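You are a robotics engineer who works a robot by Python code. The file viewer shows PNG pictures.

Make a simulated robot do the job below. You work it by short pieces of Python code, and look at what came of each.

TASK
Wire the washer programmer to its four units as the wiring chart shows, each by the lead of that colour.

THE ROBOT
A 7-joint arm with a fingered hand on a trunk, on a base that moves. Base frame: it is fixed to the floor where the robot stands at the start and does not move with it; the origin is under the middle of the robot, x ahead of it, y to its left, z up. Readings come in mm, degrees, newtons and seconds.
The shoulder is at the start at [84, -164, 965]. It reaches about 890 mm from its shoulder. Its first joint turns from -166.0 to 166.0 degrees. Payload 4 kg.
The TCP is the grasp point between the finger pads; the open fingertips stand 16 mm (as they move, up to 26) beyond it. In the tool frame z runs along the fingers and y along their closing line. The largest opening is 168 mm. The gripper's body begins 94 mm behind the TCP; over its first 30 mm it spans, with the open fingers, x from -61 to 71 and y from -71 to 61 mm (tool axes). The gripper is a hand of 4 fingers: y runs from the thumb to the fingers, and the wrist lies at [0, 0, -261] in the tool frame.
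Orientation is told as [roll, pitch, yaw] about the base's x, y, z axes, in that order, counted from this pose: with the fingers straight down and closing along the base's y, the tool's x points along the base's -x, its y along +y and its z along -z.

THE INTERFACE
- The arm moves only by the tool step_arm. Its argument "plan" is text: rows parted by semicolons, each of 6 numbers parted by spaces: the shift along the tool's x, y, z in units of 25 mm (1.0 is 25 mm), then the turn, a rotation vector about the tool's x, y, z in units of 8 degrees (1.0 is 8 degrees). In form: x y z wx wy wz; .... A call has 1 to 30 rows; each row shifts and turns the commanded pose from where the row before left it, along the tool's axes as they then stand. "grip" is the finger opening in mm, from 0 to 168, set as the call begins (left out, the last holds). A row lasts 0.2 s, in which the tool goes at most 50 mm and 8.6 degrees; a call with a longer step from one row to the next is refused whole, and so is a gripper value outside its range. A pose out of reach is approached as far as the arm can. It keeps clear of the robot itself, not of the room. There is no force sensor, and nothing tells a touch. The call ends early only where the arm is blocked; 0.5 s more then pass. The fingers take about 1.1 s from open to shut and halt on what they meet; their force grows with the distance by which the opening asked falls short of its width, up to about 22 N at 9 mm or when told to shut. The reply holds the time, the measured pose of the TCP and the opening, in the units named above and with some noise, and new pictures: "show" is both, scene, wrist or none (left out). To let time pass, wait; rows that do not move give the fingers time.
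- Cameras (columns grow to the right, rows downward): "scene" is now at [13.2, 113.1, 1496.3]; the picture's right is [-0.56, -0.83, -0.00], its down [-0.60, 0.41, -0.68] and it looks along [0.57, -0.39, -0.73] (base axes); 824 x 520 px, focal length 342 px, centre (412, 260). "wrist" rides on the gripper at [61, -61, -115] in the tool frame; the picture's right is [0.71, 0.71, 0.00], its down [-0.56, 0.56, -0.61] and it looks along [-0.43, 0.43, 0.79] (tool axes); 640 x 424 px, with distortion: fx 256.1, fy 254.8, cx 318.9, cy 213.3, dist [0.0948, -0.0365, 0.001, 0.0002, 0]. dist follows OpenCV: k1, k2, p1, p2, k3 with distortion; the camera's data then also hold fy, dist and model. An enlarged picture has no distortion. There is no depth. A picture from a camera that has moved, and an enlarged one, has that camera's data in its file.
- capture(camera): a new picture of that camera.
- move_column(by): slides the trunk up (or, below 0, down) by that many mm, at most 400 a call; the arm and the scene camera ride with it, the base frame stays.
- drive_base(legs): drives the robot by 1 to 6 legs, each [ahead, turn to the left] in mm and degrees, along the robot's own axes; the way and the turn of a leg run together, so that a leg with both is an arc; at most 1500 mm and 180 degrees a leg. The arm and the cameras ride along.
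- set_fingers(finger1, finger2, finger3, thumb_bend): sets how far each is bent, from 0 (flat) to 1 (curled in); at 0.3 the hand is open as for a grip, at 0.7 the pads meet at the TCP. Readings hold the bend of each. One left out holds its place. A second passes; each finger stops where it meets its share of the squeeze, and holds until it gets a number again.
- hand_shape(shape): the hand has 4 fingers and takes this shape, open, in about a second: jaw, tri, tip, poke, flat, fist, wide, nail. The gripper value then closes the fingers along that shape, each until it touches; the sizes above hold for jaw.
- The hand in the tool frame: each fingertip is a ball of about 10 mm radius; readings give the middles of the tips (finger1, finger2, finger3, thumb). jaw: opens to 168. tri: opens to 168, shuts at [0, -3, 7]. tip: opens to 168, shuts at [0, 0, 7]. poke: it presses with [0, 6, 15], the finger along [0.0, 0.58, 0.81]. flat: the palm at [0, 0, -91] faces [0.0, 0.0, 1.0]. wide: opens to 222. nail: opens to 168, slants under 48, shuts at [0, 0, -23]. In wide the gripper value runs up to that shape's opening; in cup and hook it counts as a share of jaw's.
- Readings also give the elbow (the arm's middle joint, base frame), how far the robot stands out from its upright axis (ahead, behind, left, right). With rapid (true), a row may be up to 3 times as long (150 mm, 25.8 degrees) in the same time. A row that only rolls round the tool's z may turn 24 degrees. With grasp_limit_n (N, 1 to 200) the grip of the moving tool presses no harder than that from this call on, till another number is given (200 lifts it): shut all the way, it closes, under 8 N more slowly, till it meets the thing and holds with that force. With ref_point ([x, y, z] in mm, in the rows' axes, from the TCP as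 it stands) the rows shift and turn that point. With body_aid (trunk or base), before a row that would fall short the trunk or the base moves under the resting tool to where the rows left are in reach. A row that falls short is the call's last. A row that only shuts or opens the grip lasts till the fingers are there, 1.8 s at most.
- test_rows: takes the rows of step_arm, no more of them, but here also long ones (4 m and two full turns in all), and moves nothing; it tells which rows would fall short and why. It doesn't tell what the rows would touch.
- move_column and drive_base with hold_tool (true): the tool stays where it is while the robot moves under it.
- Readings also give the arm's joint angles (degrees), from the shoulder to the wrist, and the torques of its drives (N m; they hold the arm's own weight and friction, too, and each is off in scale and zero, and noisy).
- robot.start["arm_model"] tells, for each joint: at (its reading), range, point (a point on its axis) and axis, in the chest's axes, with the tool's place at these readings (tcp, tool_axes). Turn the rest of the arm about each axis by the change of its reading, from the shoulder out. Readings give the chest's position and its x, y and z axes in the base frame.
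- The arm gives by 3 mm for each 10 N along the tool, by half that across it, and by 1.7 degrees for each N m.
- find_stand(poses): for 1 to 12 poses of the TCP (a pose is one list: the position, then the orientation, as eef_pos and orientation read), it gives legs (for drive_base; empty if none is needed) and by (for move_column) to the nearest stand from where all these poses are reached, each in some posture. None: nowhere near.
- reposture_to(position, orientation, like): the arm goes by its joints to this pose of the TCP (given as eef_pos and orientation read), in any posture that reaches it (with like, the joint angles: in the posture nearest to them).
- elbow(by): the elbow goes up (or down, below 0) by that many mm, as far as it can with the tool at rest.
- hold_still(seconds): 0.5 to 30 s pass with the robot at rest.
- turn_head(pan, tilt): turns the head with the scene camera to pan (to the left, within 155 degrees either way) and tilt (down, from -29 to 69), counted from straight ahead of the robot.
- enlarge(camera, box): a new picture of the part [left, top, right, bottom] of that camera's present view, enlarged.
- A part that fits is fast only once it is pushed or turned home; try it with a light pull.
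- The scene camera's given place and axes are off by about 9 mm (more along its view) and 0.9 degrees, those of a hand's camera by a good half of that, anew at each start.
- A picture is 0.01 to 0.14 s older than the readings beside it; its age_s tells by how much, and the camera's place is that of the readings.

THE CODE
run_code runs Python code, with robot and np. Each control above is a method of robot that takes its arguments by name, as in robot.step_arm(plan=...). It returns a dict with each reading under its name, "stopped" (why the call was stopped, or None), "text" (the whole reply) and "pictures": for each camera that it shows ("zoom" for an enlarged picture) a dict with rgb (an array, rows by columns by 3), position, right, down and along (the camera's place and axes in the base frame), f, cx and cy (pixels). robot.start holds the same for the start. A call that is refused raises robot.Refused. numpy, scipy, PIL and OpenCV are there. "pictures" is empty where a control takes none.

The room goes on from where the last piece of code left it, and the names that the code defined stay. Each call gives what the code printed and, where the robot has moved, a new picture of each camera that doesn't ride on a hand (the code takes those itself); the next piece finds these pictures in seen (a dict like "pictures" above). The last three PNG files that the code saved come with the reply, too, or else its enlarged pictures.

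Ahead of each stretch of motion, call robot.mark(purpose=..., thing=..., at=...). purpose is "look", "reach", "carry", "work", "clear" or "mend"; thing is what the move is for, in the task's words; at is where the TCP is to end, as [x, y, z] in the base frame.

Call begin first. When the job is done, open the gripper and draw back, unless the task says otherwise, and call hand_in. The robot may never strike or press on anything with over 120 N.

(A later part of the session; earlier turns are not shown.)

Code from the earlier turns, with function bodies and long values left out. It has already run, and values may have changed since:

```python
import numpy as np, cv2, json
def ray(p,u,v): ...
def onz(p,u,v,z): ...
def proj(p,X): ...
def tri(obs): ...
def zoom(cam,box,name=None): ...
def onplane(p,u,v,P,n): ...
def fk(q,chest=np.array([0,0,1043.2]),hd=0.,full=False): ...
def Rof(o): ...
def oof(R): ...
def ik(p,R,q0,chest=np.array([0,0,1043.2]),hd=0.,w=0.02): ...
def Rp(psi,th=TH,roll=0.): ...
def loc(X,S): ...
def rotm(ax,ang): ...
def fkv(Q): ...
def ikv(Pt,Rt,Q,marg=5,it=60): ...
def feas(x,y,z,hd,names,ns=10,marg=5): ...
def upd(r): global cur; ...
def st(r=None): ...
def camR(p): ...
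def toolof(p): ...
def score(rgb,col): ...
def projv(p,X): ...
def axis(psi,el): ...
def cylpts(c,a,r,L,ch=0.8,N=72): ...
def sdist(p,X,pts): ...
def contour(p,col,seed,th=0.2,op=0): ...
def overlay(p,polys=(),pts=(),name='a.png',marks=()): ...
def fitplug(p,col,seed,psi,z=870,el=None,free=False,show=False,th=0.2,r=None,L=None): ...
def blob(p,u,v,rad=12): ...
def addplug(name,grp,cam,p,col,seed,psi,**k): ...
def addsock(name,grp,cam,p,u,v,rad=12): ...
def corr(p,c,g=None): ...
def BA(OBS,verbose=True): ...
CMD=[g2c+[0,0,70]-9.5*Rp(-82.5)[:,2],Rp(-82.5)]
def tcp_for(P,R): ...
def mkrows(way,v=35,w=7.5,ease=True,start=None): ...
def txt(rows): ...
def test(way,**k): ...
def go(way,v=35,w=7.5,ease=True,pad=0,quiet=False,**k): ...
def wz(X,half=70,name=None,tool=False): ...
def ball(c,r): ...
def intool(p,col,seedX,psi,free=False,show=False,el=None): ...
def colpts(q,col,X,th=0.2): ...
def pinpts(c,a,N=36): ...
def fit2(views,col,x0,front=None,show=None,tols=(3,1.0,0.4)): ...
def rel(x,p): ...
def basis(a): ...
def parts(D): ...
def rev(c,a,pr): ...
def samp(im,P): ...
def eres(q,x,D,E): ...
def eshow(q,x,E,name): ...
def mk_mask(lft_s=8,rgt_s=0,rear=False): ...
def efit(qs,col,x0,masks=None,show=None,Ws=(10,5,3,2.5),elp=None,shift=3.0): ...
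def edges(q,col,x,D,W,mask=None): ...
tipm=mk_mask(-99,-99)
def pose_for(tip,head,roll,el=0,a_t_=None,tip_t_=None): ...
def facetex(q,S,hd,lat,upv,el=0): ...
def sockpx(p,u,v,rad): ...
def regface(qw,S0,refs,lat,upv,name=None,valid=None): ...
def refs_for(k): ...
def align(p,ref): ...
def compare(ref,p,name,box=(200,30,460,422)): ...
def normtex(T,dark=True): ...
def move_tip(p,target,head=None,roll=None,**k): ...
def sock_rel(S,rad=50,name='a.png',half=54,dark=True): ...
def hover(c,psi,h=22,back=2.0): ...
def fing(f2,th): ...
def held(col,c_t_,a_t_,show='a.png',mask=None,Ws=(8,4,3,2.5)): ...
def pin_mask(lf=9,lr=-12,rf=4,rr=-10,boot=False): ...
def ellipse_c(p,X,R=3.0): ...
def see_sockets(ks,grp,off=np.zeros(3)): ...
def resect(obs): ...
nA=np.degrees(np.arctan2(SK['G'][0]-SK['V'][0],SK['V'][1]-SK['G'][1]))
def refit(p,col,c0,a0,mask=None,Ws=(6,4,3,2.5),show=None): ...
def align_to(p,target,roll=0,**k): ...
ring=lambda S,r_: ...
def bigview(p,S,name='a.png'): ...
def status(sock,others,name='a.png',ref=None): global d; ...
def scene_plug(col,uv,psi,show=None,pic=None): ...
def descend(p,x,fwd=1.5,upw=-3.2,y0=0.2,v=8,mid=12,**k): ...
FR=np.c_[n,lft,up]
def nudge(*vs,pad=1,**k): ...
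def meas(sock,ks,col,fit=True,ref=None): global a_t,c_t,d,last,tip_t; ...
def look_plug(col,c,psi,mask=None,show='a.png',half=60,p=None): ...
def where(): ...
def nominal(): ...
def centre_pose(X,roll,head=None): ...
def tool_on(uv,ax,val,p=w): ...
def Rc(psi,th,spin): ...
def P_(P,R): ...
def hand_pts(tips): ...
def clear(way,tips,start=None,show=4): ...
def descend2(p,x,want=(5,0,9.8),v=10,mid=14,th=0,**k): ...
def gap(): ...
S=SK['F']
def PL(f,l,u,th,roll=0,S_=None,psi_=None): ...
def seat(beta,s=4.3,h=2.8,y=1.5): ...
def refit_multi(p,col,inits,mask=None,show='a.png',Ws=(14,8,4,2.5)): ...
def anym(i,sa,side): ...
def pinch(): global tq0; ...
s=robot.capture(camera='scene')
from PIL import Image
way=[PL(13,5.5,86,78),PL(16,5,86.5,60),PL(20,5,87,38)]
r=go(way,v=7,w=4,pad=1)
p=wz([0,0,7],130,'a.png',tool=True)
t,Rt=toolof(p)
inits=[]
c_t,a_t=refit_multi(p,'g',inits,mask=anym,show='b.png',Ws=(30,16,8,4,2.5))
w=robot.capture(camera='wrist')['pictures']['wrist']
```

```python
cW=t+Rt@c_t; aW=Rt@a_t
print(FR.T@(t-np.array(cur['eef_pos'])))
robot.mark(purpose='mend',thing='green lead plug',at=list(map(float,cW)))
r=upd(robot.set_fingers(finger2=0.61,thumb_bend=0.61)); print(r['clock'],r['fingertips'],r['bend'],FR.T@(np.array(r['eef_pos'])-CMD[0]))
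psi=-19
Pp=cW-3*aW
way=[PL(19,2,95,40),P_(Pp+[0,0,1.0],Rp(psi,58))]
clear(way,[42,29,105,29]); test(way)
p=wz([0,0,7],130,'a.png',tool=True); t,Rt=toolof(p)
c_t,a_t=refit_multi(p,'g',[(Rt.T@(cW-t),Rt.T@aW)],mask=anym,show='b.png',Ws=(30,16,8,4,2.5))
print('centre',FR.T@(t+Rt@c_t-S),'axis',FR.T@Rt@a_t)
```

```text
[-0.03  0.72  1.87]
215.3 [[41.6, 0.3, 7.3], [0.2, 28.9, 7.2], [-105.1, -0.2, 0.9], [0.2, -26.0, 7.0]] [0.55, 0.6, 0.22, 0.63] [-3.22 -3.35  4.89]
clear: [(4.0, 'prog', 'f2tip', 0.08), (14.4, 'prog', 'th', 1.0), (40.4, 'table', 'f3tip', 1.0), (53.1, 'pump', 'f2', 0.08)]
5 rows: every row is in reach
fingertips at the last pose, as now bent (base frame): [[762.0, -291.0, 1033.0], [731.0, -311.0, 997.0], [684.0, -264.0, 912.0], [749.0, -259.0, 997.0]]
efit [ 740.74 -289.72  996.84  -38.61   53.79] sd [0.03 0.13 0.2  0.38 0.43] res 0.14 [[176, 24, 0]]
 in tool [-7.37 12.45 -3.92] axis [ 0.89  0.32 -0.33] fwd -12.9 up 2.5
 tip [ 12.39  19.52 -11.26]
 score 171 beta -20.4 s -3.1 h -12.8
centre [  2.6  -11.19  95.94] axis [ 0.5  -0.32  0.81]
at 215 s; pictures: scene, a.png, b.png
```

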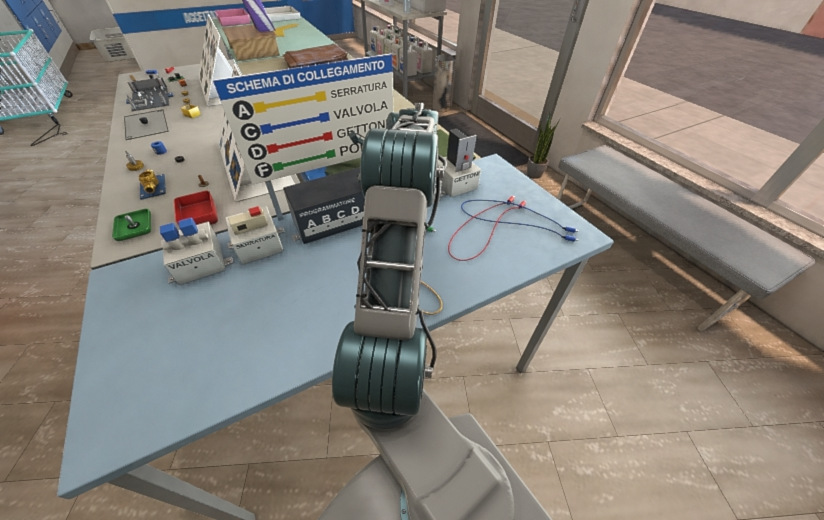

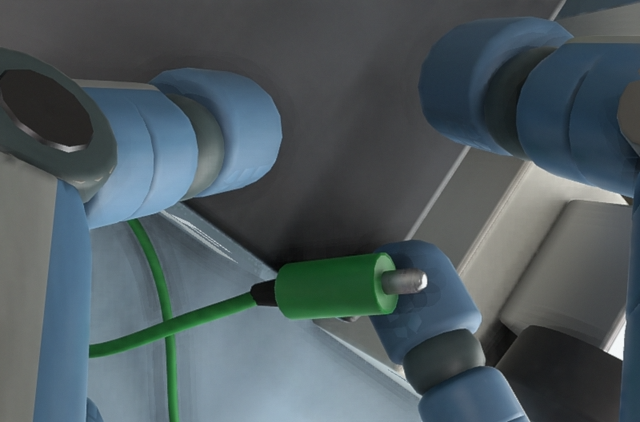

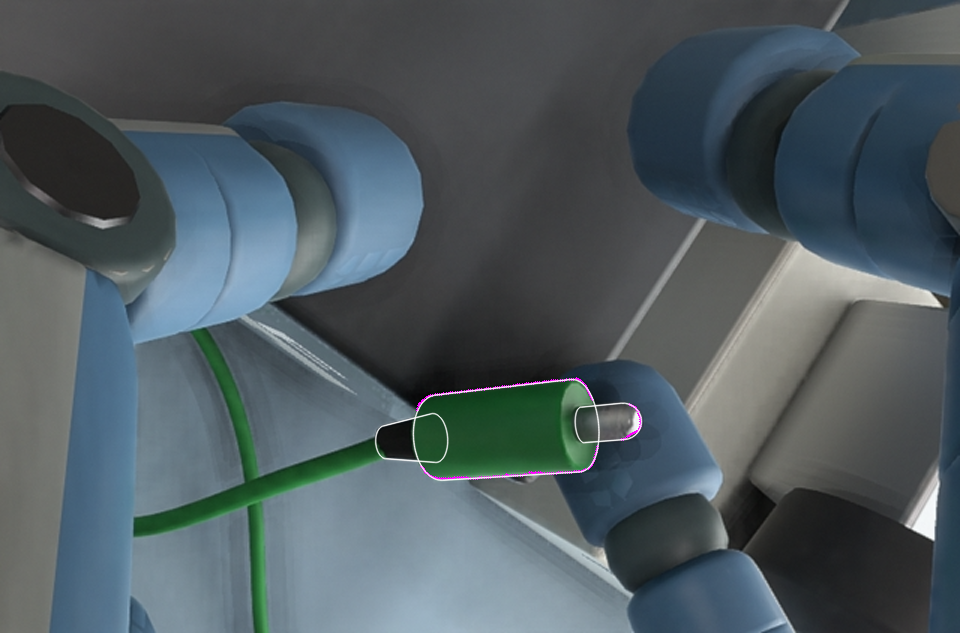

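```python
def see(inits=None,mask=None,half=130,col='g',Ws=(30,16,8,4,2.5)):
    global p,t,Rt,c_t,a_t,cW,aW
    p=wz([0,0,7],half,'a.png',tool=True); t,Rt=toolof(p)
    ini=[(Rt.T@(cW-t),Rt.T@aW),(c_t,a_t)]+(inits or [])
    c_t,a_t=refit_multi(p,col,ini,mask=mask or anym,show='b.png',Ws=Ws); cW=t+Rt@c_t; aW=Rt@a_t
    print('centre',FR.T@(cW-S),'axis',FR.T@aW,'pinch',FR.T@(t+Rt@[0,0,7]-S))
cW=t+Rt@c_t; aW=Rt@a_t
r=go([PL(16,1.5,92.5,40),PL(10,-1.5,92.5,44)],v=5,w=3,pad=1)
see()
```

```text
t 216.7 err [-2.3  -0.07  0.87] [ 0.14 -0.01 -0.1 ] q [-5.9, 51.0, 34.5, 84.7, -28.1, 21.4, 70.9] 
 bend [0.55, 0.61, 0.22, 0.61] tips [0.2, 28.9, 7.2] [-0.1, -27.9, 7.4] chest z 1095.3
efit [ 741.98 -289.12  997.84  -37.83   54.77] sd [0.06 0.12 0.19 0.35 0.59] res 0.15 [[177, 29, 0]]
 in tool [-1.9   7.42  3.15] axis [ 0.92  0.31 -0.25] fwd -4.1 up 1.4
 tip [18.55 14.21 -2.34]
 score 195 beta -15.0 s -0.8 h -4.2
centre [  3.79 -10.47  96.94] axis [ 0.49 -0.31  0.82] pinch [ 7.83 -3.05 95.52]
at 217 s; pictures: scene, a.png, b.png
```

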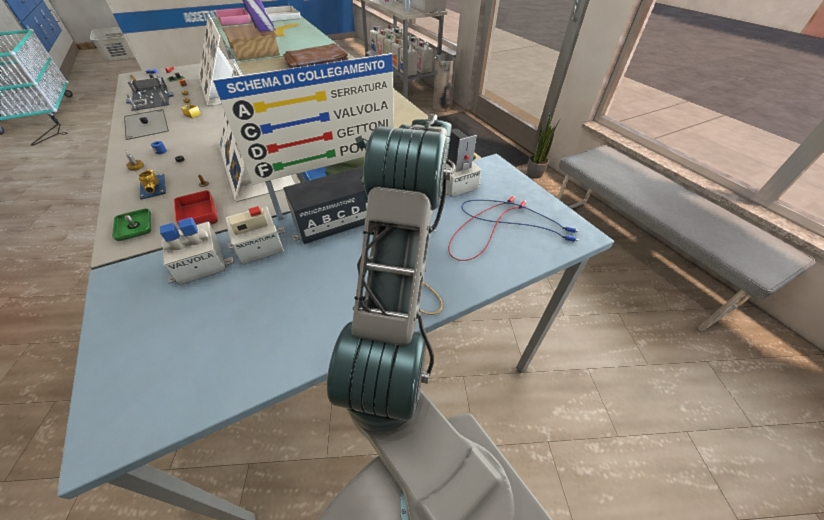

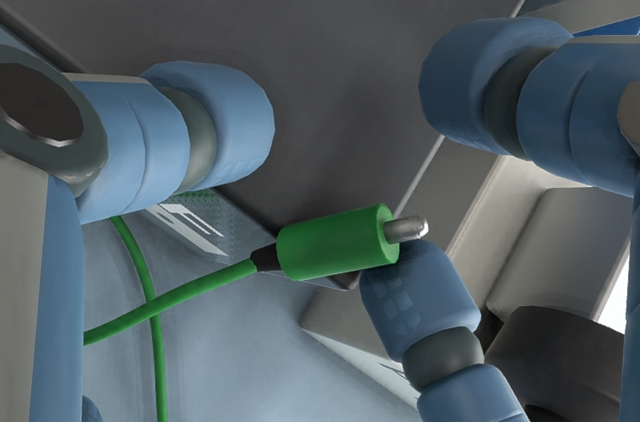

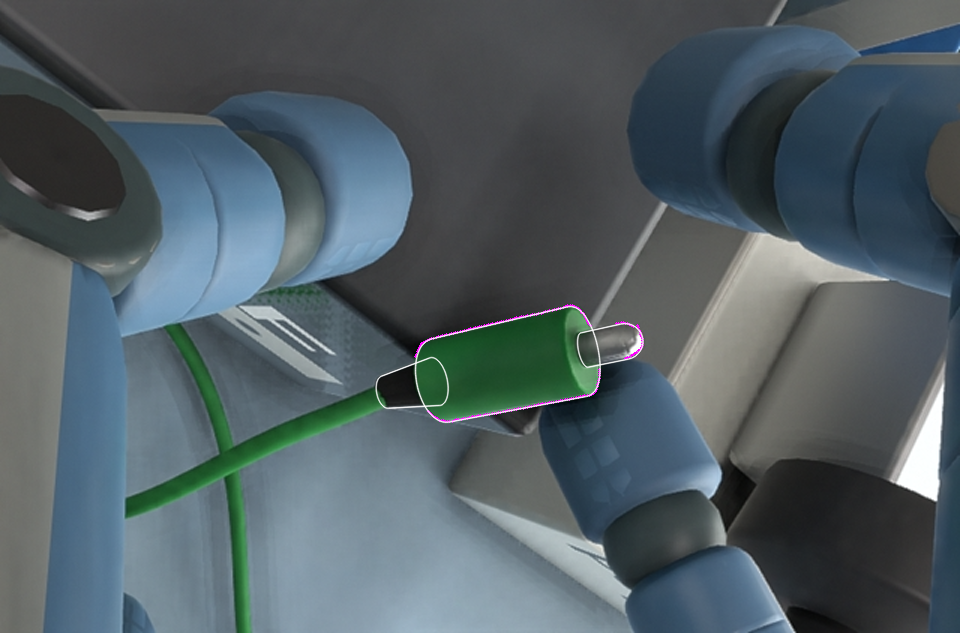

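```python
off=t-np.array(cur['eef_pos']); print('cam-enc',FR.T@off)
Rn=Rp(nA-21,42,5); print(Rn.T@aW, Rp(nA-21,42,-5).T@aW)
Rn=min([Rp(nA-21,42,5),Rp(nA-21,42,-5)],key=lambda R:abs((R.T@aW)[1]))
Pp=cW-2.0*aW-off+FR@[-0.5,0,0]
way=[P_(Pp,Rn)]; clear(way,[42,29,105,29])
r=go(way,v=5,w=5,pad=1)
see()
```

```text
cam-enc [ 0.1  -1.26  2.14]
[ 0.97  0.04 -0.23] [ 0.96  0.18 -0.22]
clear: [(2.9, 'prog', 'f2tip', 0.64), (15.3, 'prog', 'th', 0.09), (55.3, 'table', 'f3tip', 0.09), (56.5, 'pump', 'f2', 0.09)]
t 218.1 err [-2.9  -0.19  0.85] [ 0.03  0.22 -0.13] q [-12.0, 51.4, 31.6, 87.3, -12.6, 20.0, 88.4] 
 bend [0.55, 0.61, 0.22, 0.61] tips [0.2, 28.9, 7.2] [-0.1, -27.9, 7.4] chest z 1095.3
efit [ 741.08 -290.77  995.89  -39.08   53.58] sd [0.04 0.12 0.23 0.34 0.53] res 0.21 [[174, 26, 0]]
 in tool [ 3.13 -0.28  9.89] axis [ 0.97  0.06 -0.22] fwd 4.3 up 0.2
 tip [24.79  0.99  5.05]
 score 160 beta -12.6 s 2.4 h 3.5
centre [  3.05 -12.19  94.99] axis [ 0.49 -0.33  0.8 ] pinch [ -1.03 -10.92  95.03]
at 218 s; pictures: scene, a.png, b.png
```

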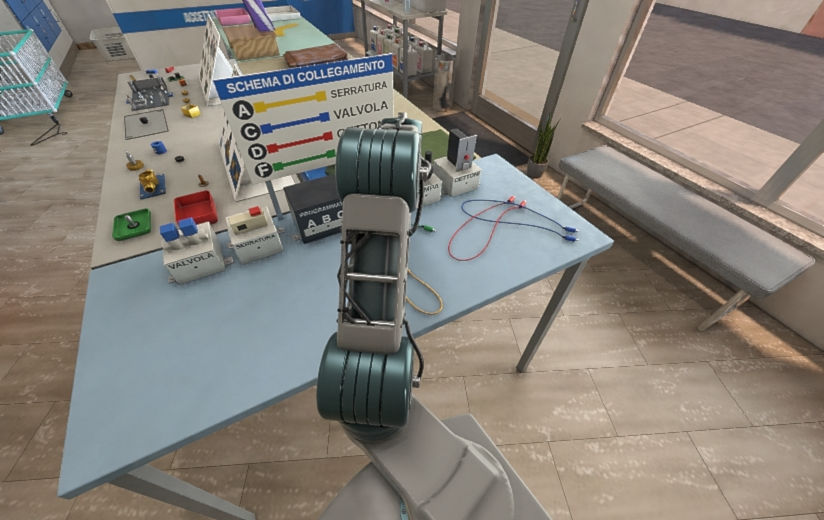

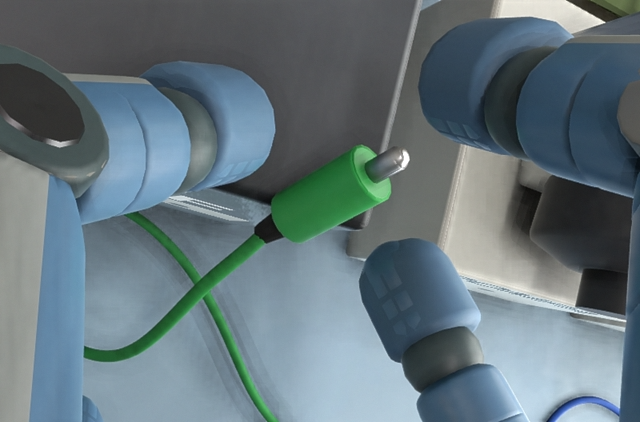

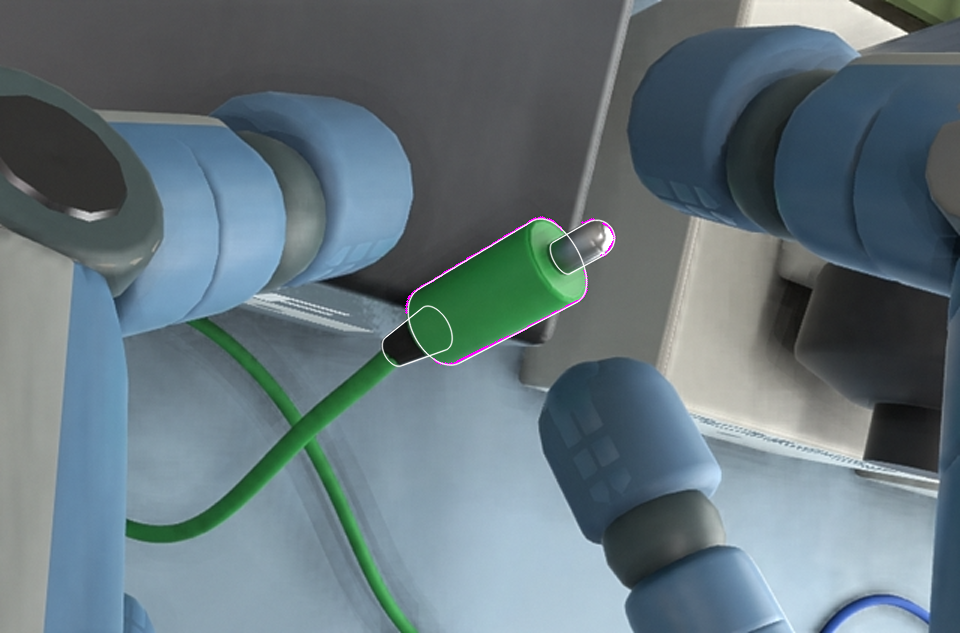

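```python
m=Rt@np.array([0.22,0,0.976])
r=go([(CMD[0]+3.2*m,CMD[1])],v=5,pad=2,grasp_limit_n=5)
see()
if abs(-(c_t[0])*a_t[2]+(c_t[2]-7)*a_t[0])<1.8:
    robot.mark(purpose='reach',thing='green lead plug',at=list(map(float,CMD[0])))
    pinch(); see(mask=tipm)
```

```text
t 218.8 err [-1.41 -0.46  1.6 ] [ 0.03  0.22 -0.03] q [-11.8, 50.9, 32.3, 86.6, -12.3, 20.0, 88.4] 
 bend [0.55, 0.61, 0.22, 0.61] tips [0.2, 28.9, 7.2] [-0.1, -27.9, 7.4] chest z 1095.3
efit [ 741.96 -290.8   996.27  -38.36   53.32] sd [0.04 0.12 0.22 0.36 0.53] res 0.23 [[177, 30, 0]]
 in tool [ 2.36 -0.28  6.49] axis [ 0.98  0.05 -0.21] fwd 1.3 up 2.0
 tip [24.05  0.92  1.75]
 score 168 beta -12.3 s 2.4 h 0.0
centre [  3.92 -12.14  95.37] axis [ 0.5  -0.32  0.8 ] pinch [  2.56 -11.74  93.4 ]
bend [0.55, 0.63, 0.22, 0.65] [-0.1 23.9  9. ] [  0.  -22.4   7.8] dist 46.3 dq [ 0.27 -0.22  0.13 -0.18  0.01  0.07  0.02] None
220.6 [0.55, 0.65, 0.22, 0.67] [-0.5, 20.0, 6.8] [-0.2, -19.2, 9.5] 39.3
221.1 [0.55, 0.66, 0.22, 0.68] [-0.2, 18.6, 6.5] [-0.2, -12.7, 7.2] 31.3
221.6 [0.55, 0.66, 0.22, 0.7] [-0.2, 18.6, 6.5] [-0.2, -11.4, 7.0] 30.0
efit [ 741.24 -293.51  996.11  -38.77   54.1 ] sd [0.04 0.14 0.24 0.27 0.37] res 0.16 [[133, 32, 38]]
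 in tool [2.8  2.72 6.76] axis [ 0.97  0.06 -0.23] fwd 1.8 up 2.2
 tip [24.42  3.96  1.72]
 score 171 beta -13.1 s 2.8 h 0.4
centre [  3.47 -14.91  95.21] axis [ 0.49 -0.32  0.81] pinch [  2.7  -11.52  93.4 ]
at 222 s; pictures: scene, a.png, b.png
```

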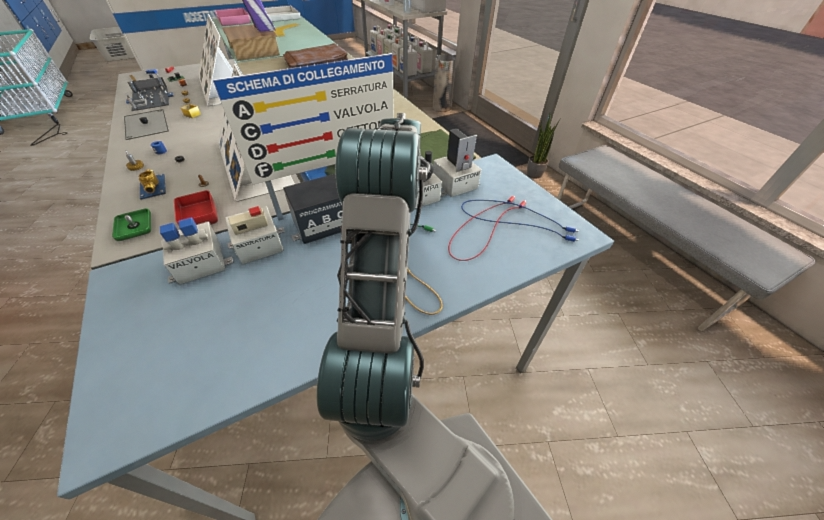

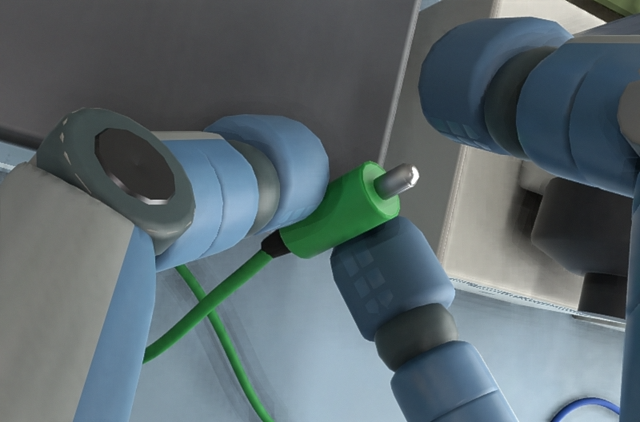

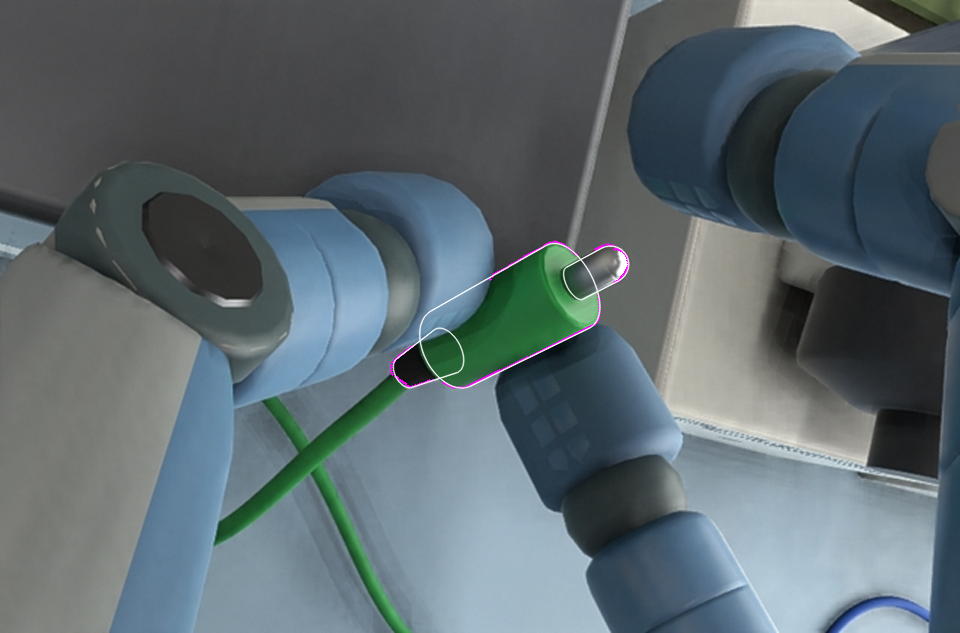

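```python
way=[PL(4,-9,99,42,3,psi_=nA-16),PL(11,-1,99.5,42)]
way2=[PL(14,-1,94,42),PL(17.5,-1,87.5,45),PL(18,-1,86,58),PL(16,-1,84.3,79)]
test(way+way2); clear(way+way2,[42,18,105,12])
robot.mark(purpose='work',thing='green lead plug',at=list(map(float,way2[-1][0])))
r=go(way,v=7,w=5,ease=False); print(gap())
r=go(way2,v=6,w=4.5,pad=1); print(gap())
see([seat(b,3,0,2) for b in (50,65,80)],mask=tipm)
```

```text
10 rows: every row is in reach
fingertips at the last pose, as now bent (base frame): [[761.0, -282.0, 1027.0], [751.0, -299.0, 986.0], [727.0, -279.0, 885.0], [754.0, -271.0, 986.0]]
clear: [(-4.2, 'prog', 'f2tip', 1.0), (-2.5, 'prog', 'th', 1.0), (12.8, 'table', 'f3tip', 1.0), (23.1, 'table', 'f3', 1.0)]
t 223.0 err [-2.32 -1.16  0.9 ] [0.08 0.09 0.22] q [-4.2, 48.2, 34.1, 82.6, -27.3, 25.5, 72.2] 
 bend [0.55, 0.66, 0.22, 0.7] tips [-0.2, 18.6, 6.5] [-0.2, -11.4, 7.0] chest z 1097.0
30.004166377354995
t 225.7 err [-2.42 -1.59  3.97] [-0.06 -0.2  -0.44] q [-10.1, 66.7, 50.2, 98.1, -57.0, -25.9, 43.3] 
 bend [0.55, 0.66, 0.22, 0.7] tips [0.3, 16.3, 7.0] [0.2, -10.1, 7.0] chest z 1094.9
26.40018939326004
efit [ 753.6  -288.24  992.54   -9.37   22.79] sd [0.22 0.18 0.18 0.27 0.44] res 0.16 [[130, 15, 3]]
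 in tool [4.23 4.59 9.04] axis [0.55 0.06 0.83] fwd 4.4 up 1.5
 tip [16.5   5.89 27.53]
 score 116 beta 56.4 s 4.0 h -2.4
centre [15.26 -8.47 91.64] axis [ 0.92 -0.06  0.39] pinch [12.48 -3.87 87.87]
at 226 s; pictures: scene, a.png, b.png
```

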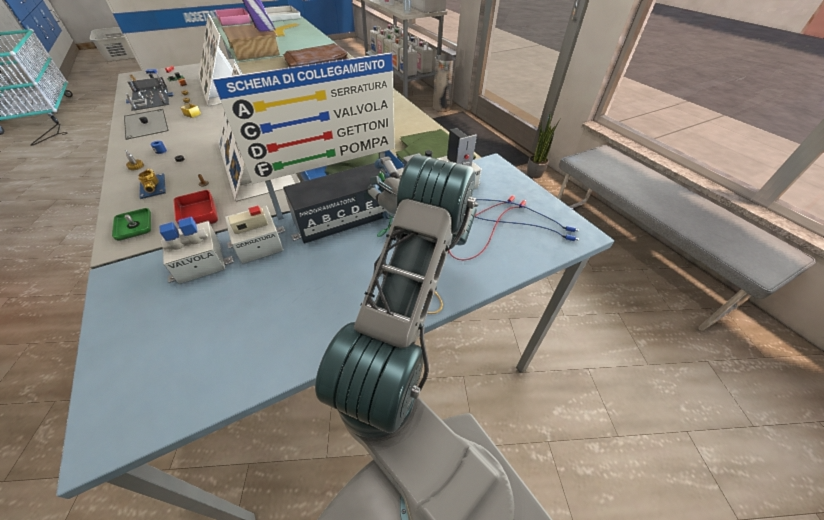

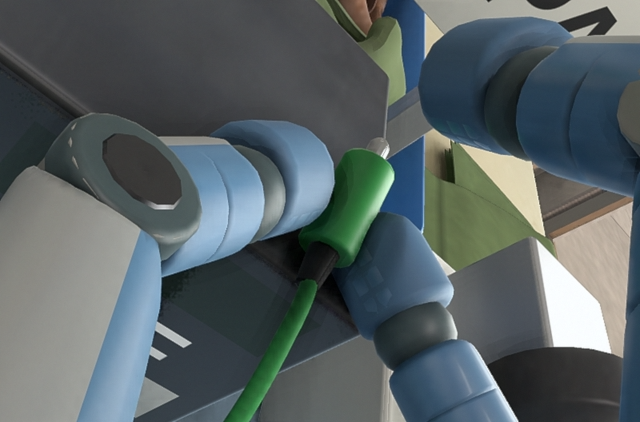

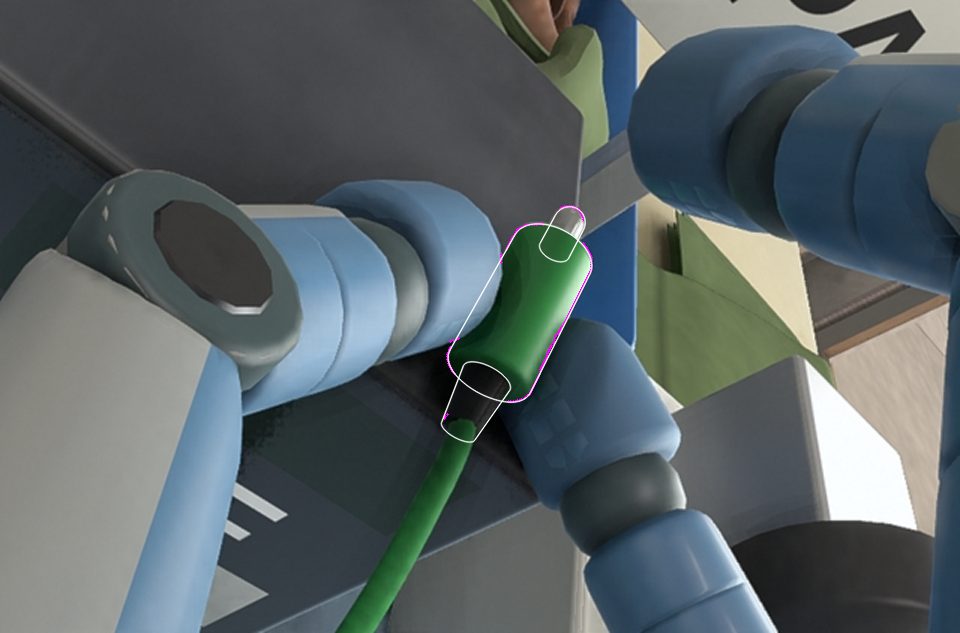

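```python
way=[PL(13,-2,97,79),PL(-4,-1,100,79),PL(-38,0,96,79)]
clear(way,[42,17,105,11])
robot.mark(purpose='carry',thing='green lead, plug for F',at=list(map(float,way[-1][0])))
r=go(way,v=14,w=5,pad=0); print(gap())
see(mask=tipm)
r=upd(robot.step_arm(plan='0 0 0 0 0 0',grasp_limit_n=12)); print(r['clock'],r['fingertips'])
r=upd(robot.set_fingers(finger3=0.655,finger1=0.62)); print(r['clock'],r['fingertips'],r['bend'])
see(mask=tipm)
```

```text
clear: [(1.5, 'prog', 'f2tip', 0.09), (3.2, 'prog', 'f2', 0.09), (18.5, 'table', 'f3tip', 0.09), (28.8, 'table', 'f3', 0.09)]
t 227.5 err [-2.17 -0.51  0.77] [ 0.04 -0.   -0.25] q [-11.7, 75.9, 45.1, 108.8, -64.2, -22.6, 34.6] 
 bend [0.55, 0.65, 0.22, 0.7] tips [0.3, 17.9, 7.1] [0.3, -9.3, 6.3] chest z 1094.8
27.211762162711917
efit [ 702.14 -282.89 1002.84   -8.13   30.95] sd [0.21 0.17 0.17 0.32 0.48] res 0.24 [[133, 16, 42]]
 in tool [3.95 5.77 9.39] axis [0.67 0.04 0.74] fwd 4.5 up 1.1
 tip [18.81  6.54 25.91]
 score 151 beta 48.0 s 4.4 h -1.3
centre [-36.48  -8.13 101.94] axis [ 0.86 -0.04  0.51] pinch [-39.55  -2.35  98.52]
228.0 [[41.6, 0.3, 7.3], [-0.2, 18.9, 8.3], [-105.1, -0.2, 0.9], [0.0, -8.7, 5.8]]
229.1 [[32.1, -0.4, 8.4], [-0.2, 18.9, 8.3], [-83.4, -0.1, 10.0], [0.0, -7.3, 5.7]] [0.59, 0.65, 0.34, 0.7]
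efit [ 702.47 -283.69 1002.74   -6.82   30.48] sd [0.22 0.18 0.18 0.37 0.57] res 0.22 [[131, 16, 43]]
 in tool [3.91 6.46 9.69] axis [0.66 0.02 0.75] fwd 4.7 up 0.9
 tip [18.63  6.8  26.34]
 score 148 beta 48.5 s 4.6 h -1.1
centre [-36.07  -8.89 101.84] axis [ 0.86 -0.02  0.51] pinch [-39.43  -2.42  98.52]
at 229 s; pictures: scene, a.png, b.png
```

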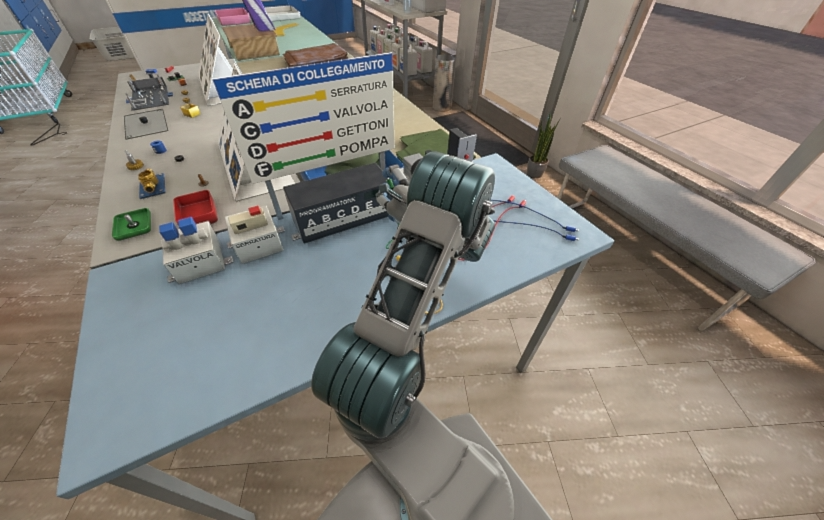

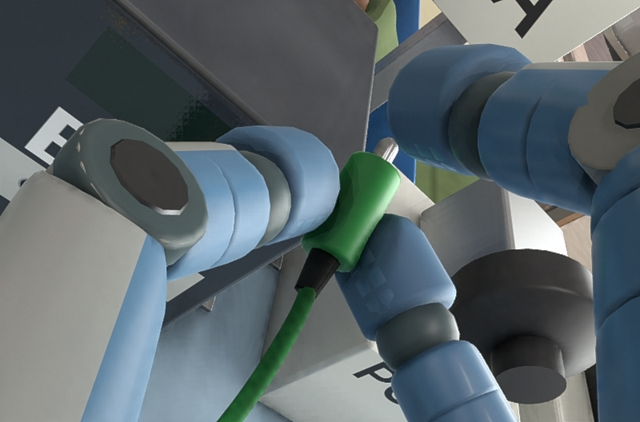

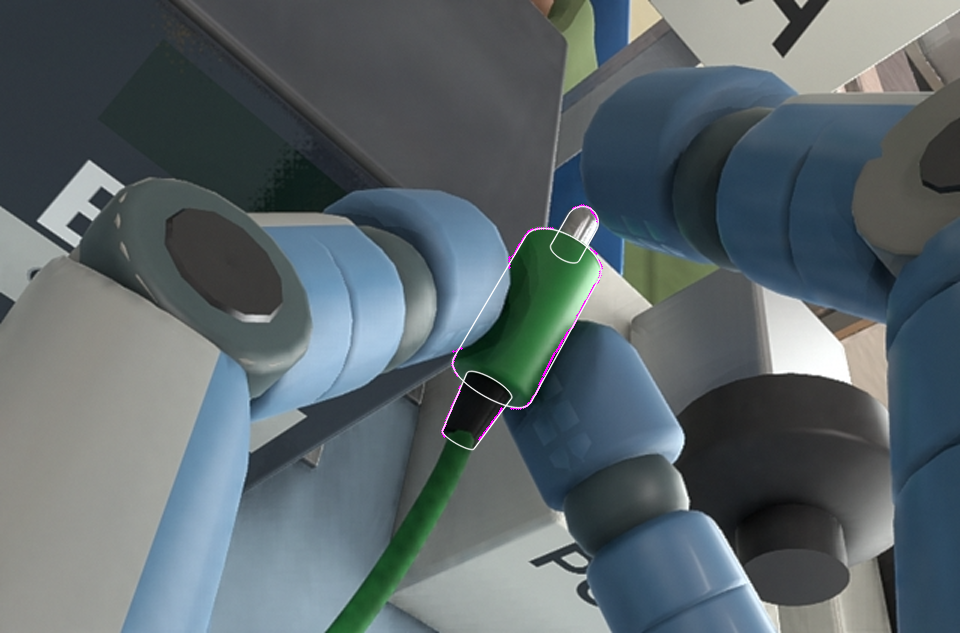

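```python
for i in range(4):
    r=upd(robot.hold_still(seconds=1.5 if i==0 else 0.6)); print(r['clock'],r['fingertips'],r['bend'])
    if r['fingertips'][2][0]>-22.5: break
see(mask=tipm)
```

```text
230.6 [[30.3, -0.2, 7.5], [-0.2, 18.9, 8.3], [-81.5, -0.5, 9.9], [0.0, -7.3, 5.7]] [0.6, 0.65, 0.36, 0.7]
231.2 [[30.3, -0.2, 7.5], [-0.2, 18.9, 8.3], [-81.5, -0.5, 9.9], [0.0, -7.3, 5.7]] [0.6, 0.65, 0.36, 0.7]
231.8 [[30.3, -0.2, 7.5], [-0.2, 18.9, 8.3], [-81.5, -0.5, 9.9], [0.0, -7.3, 5.7]] [0.6, 0.65, 0.36, 0.7]
232.4 [[30.3, -0.2, 7.5], [-0.2, 18.9, 8.3], [-81.5, -0.5, 9.9], [0.0, -7.3, 5.7]] [0.6, 0.65, 0.36, 0.7]
efit [ 702.93 -284.12 1002.36   -4.58   34.8 ] sd [0.27 0.21 0.21 1.26 1.9 ] res 0.26 [[114, 0, 45]]
 in tool [ 3.64  6.84 10.26] axis [ 0.72 -0.02  0.7 ] fwd 4.9 up 0.3
 tip [19.57  6.45 25.75]
 score 125 beta 44.2 s 4.9 h -0.2
centre [-35.57  -9.27 101.46] axis [0.82 0.01 0.57] pinch [-39.43  -2.42  98.52]
at 232 s; pictures: scene, a.png, b.png
```

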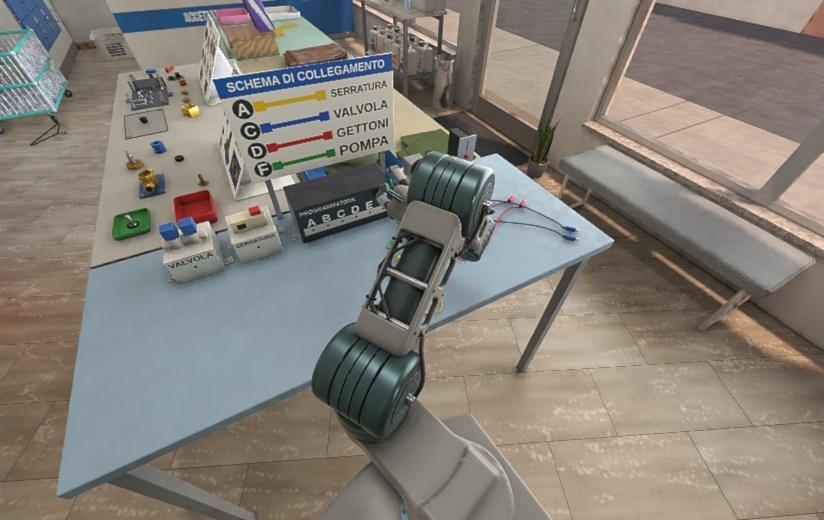

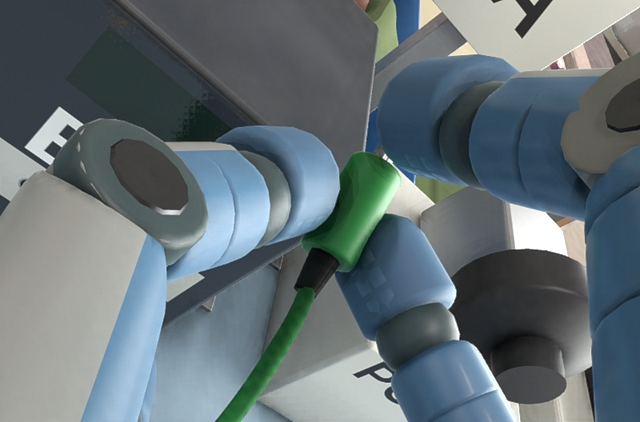

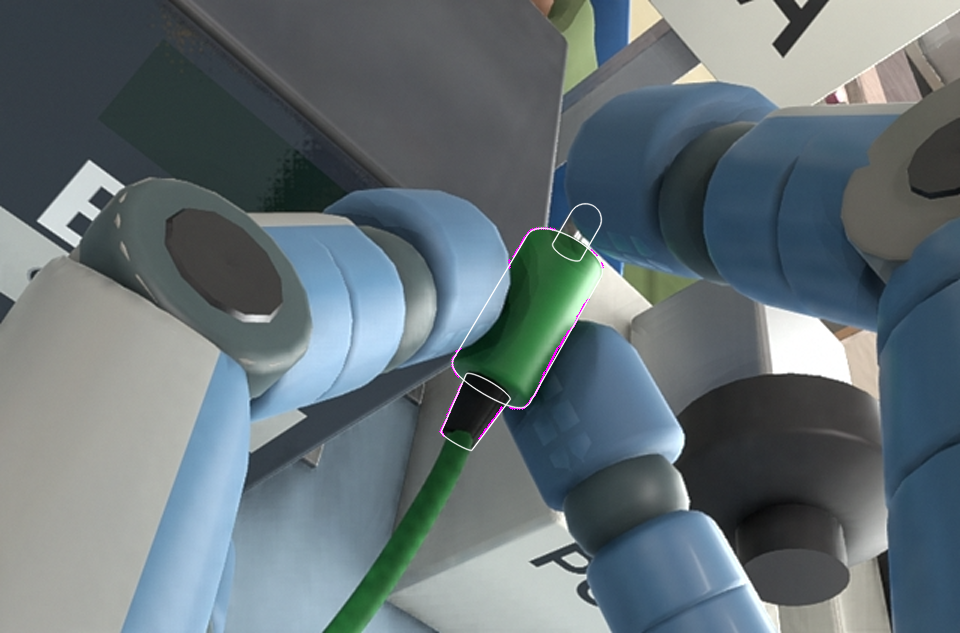

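```python
for i in range(4):
    r=upd(robot.set_fingers(finger3=0.655)); print(r['clock'],r['fingertips'],r['bend'])
    if r['fingertips'][2][0]>-22.5 or gap()<24: break
see(mask=tipm)
```

```text
233.4 [[27.1, 0.5, 6.7], [-0.2, 18.9, 8.3], [-65.5, 0.3, 12.7], [0.0, -7.3, 5.7]] [0.62, 0.65, 0.43, 0.7]
234.3 [[27.1, 0.5, 6.7], [-0.2, 18.9, 8.3], [-48.3, 0.0, 12.9], [0.0, -7.3, 5.7]] [0.62, 0.65, 0.51, 0.7]
235.2 [[27.1, 0.5, 6.7], [-0.2, 18.9, 8.3], [-28.9, 0.2, 9.4], [0.0, -7.3, 5.7]] [0.62, 0.65, 0.6, 0.7]
236.2 [[27.1, 0.5, 6.7], [-0.2, 18.9, 8.3], [-19.9, 0.4, 6.4], [0.0, -7.3, 5.7]] [0.62, 0.65, 0.65, 0.7]
efit [ 703.14 -284.3  1002.04   -4.44   34.5 ] sd [0.3  0.25 0.26 1.39 2.09] res 0.28 [[104, 1, 42]]
 in tool [ 3.35  6.99 10.54] axis [ 0.71 -0.02  0.7 ] fwd 4.9 up -0.1
 tip [19.2   6.56 26.12]
 score 112 beta 44.5 s 4.9 h 0.2
centre [-35.34  -9.44 101.15] axis [0.82 0.02 0.57] pinch [-39.43  -2.43  98.54]
at 236 s; pictures: scene, a.png, b.png
```

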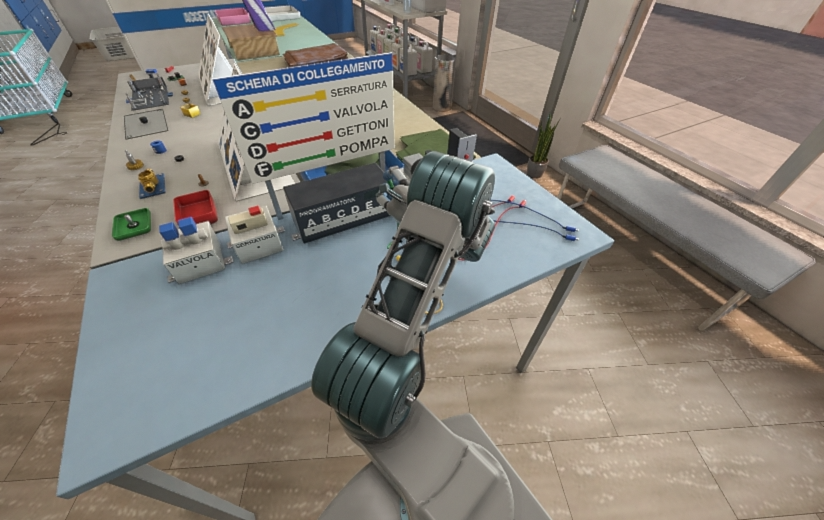

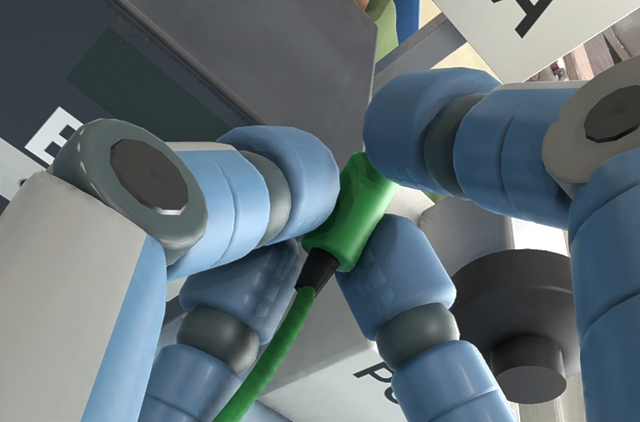

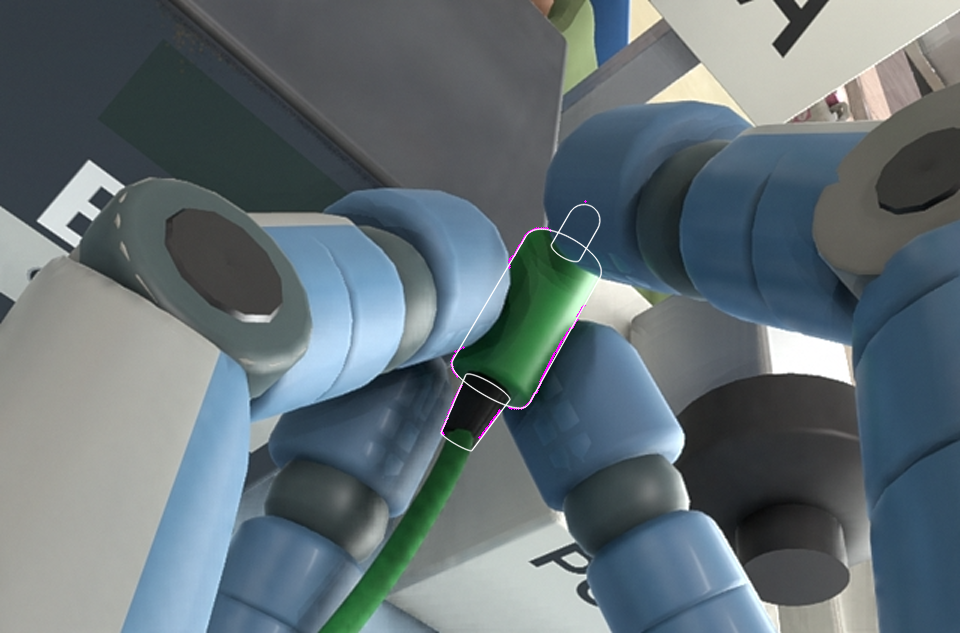

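```python
r=upd(robot.set_fingers(finger3=0.675,finger1=0.66)); print(r['clock'],r['fingertips'],r['bend'])
see(mask=tipm)
```

```text
237.1 [[18.8, -0.3, 7.3], [-0.2, 18.9, 8.3], [-16.2, 0.6, 7.1], [0.0, -7.3, 5.7]] [0.65, 0.65, 0.67, 0.7]
efit [ 703.82 -284.97 1001.39   -7.15   29.5 ] sd [0.58 0.56 0.57 1.05 1.65] res 0.32 [[77, 1, 38]]
 in tool [ 2.86  7.59 11.4 ] axis [0.65 0.02 0.76] fwd 5.1 up -1.1
 tip [17.3   8.05 28.3 ]
 score 87 beta 49.5 s 5.2 h 0.7
centre [-34.6  -10.03 100.49] axis [ 0.87 -0.02  0.49] pinch [-39.43  -2.42  98.52]
at 237 s; pictures: scene, a.png, b.png
```

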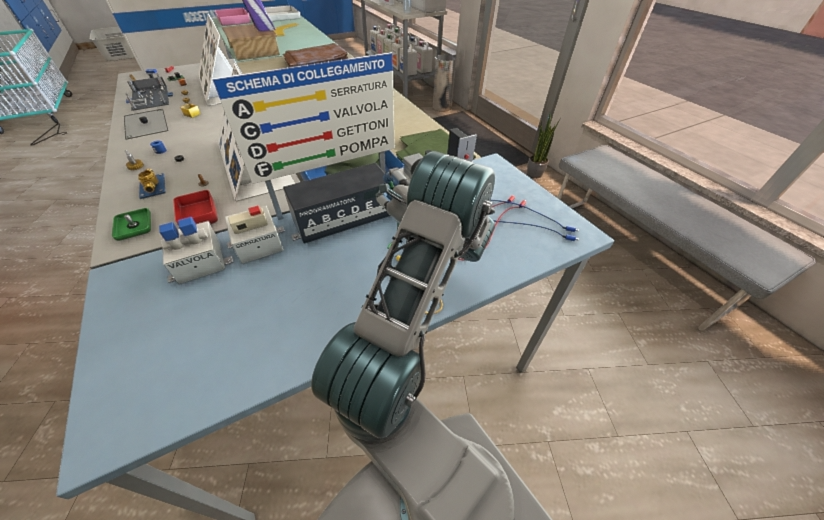

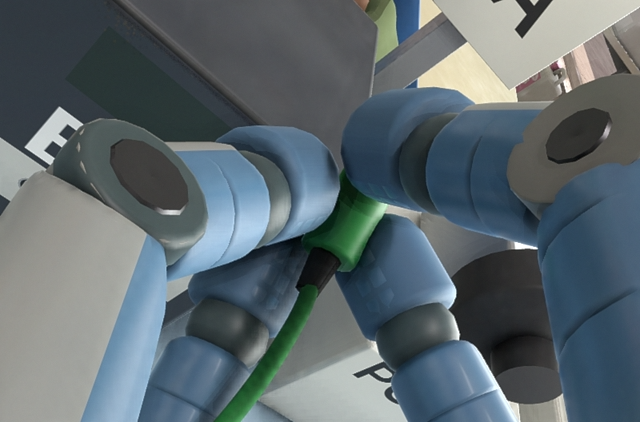

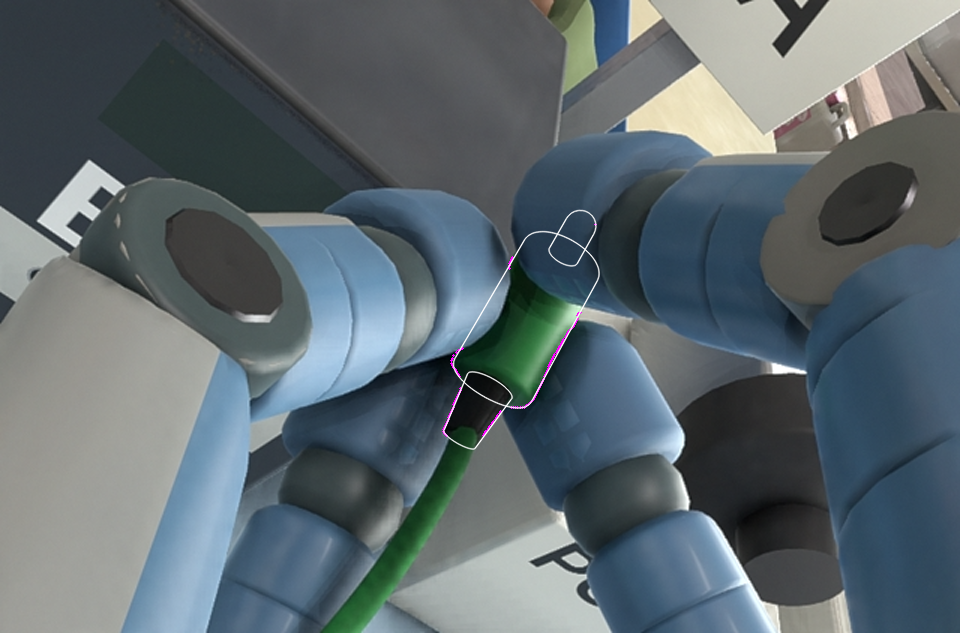

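```python
r=upd(robot.step_arm(plan='0 0 0 0 0 0',grip=8,grasp_limit_n=200)); print(r['clock'],r['fingertips'],r['bend'],r['finger_gap'])
see([seat(b,4.5,0,y) for b in (55,65,75,85) for y in (0,3)],mask=tipm)
z=zoom('scene',[350,160,430,230],'c.png')
```

```text
237.8 [[16.7, -0.2, 8.3], [0.0, 13.4, 7.2], [-15.4, 0.2, 6.7], [0.0, -14.5, 6.4]] [0.67, 0.67, 0.67, 0.67] 9.3
efit [ 703.99 -280.91  999.56  -19.15   -3.9 ] sd [0.48 0.33 0.36 0.76 1.58] res 0.34 [[86, 0, 6]]
 in tool [ 1.01  3.54 11.51] axis [0.12 0.23 0.97] fwd 3.9 up -2.5
 tip [ 3.64  8.67 32.98]
 score 60 beta 83.0 s 4.6 h -0.4
centre [-34.82  -5.98  98.66] axis [ 0.97 -0.23 -0.07] pinch [-39.43  -2.42  98.53]
at 238 s; pictures: scene, a.png, b.png, c.png
```

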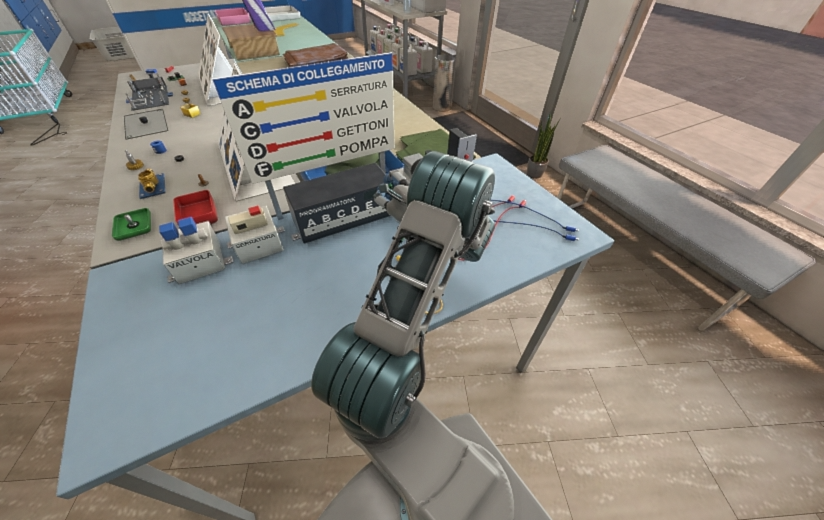

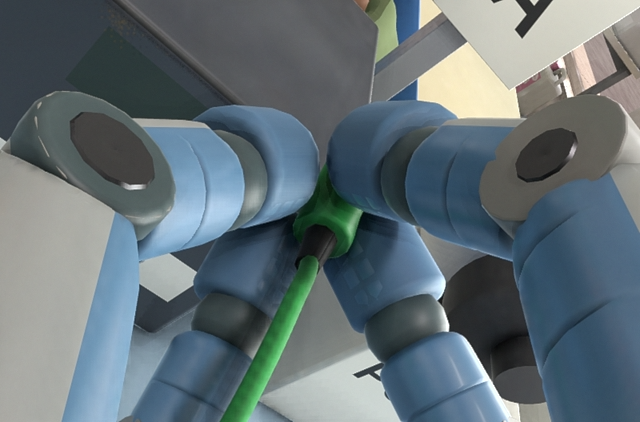

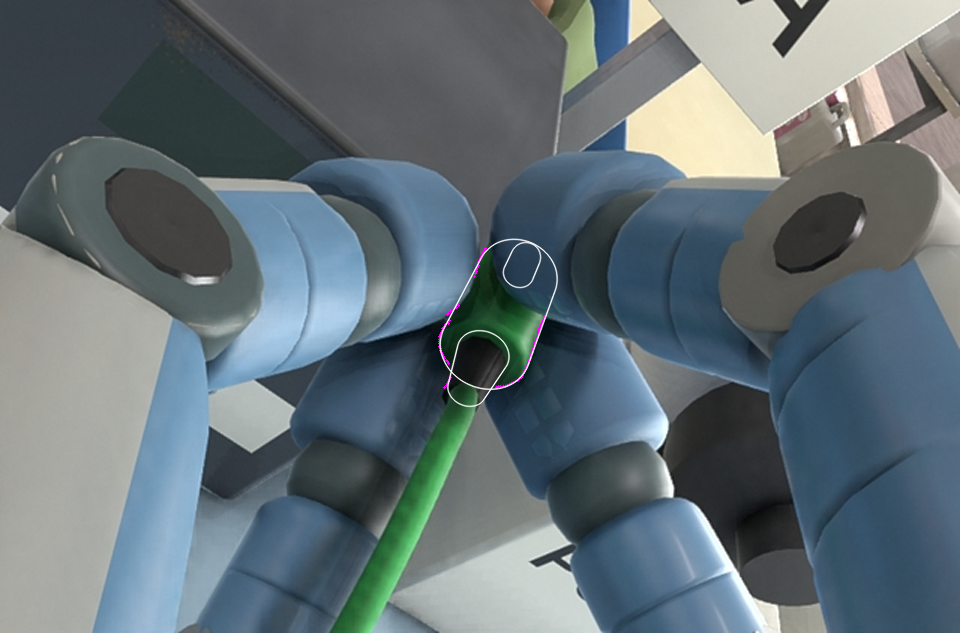

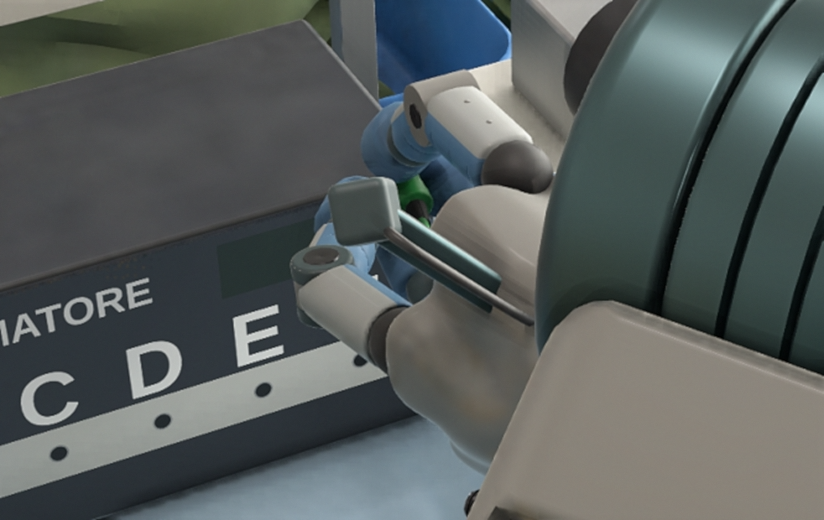

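```python
p0=wz([0,0,2],45,'a.png',tool=True)
r=upd(robot.step_arm(plan='0 0 0 0 0 0',grip=0)); print(r['clock'],r['fingertips'],r['bend'],r['finger_gap'])
p=wz([0,0,2],45,'b.png',tool=True)
```

```text
238.7 [[13.9, -0.1, 7.4], [0.8, 14.1, 8.4], [-13.5, -0.2, 7.5], [0.7, -10.4, 5.7]] [0.67, 0.68, 0.68, 0.69] 4.3
at 239 s; pictures: scene, a.png, b.png
```

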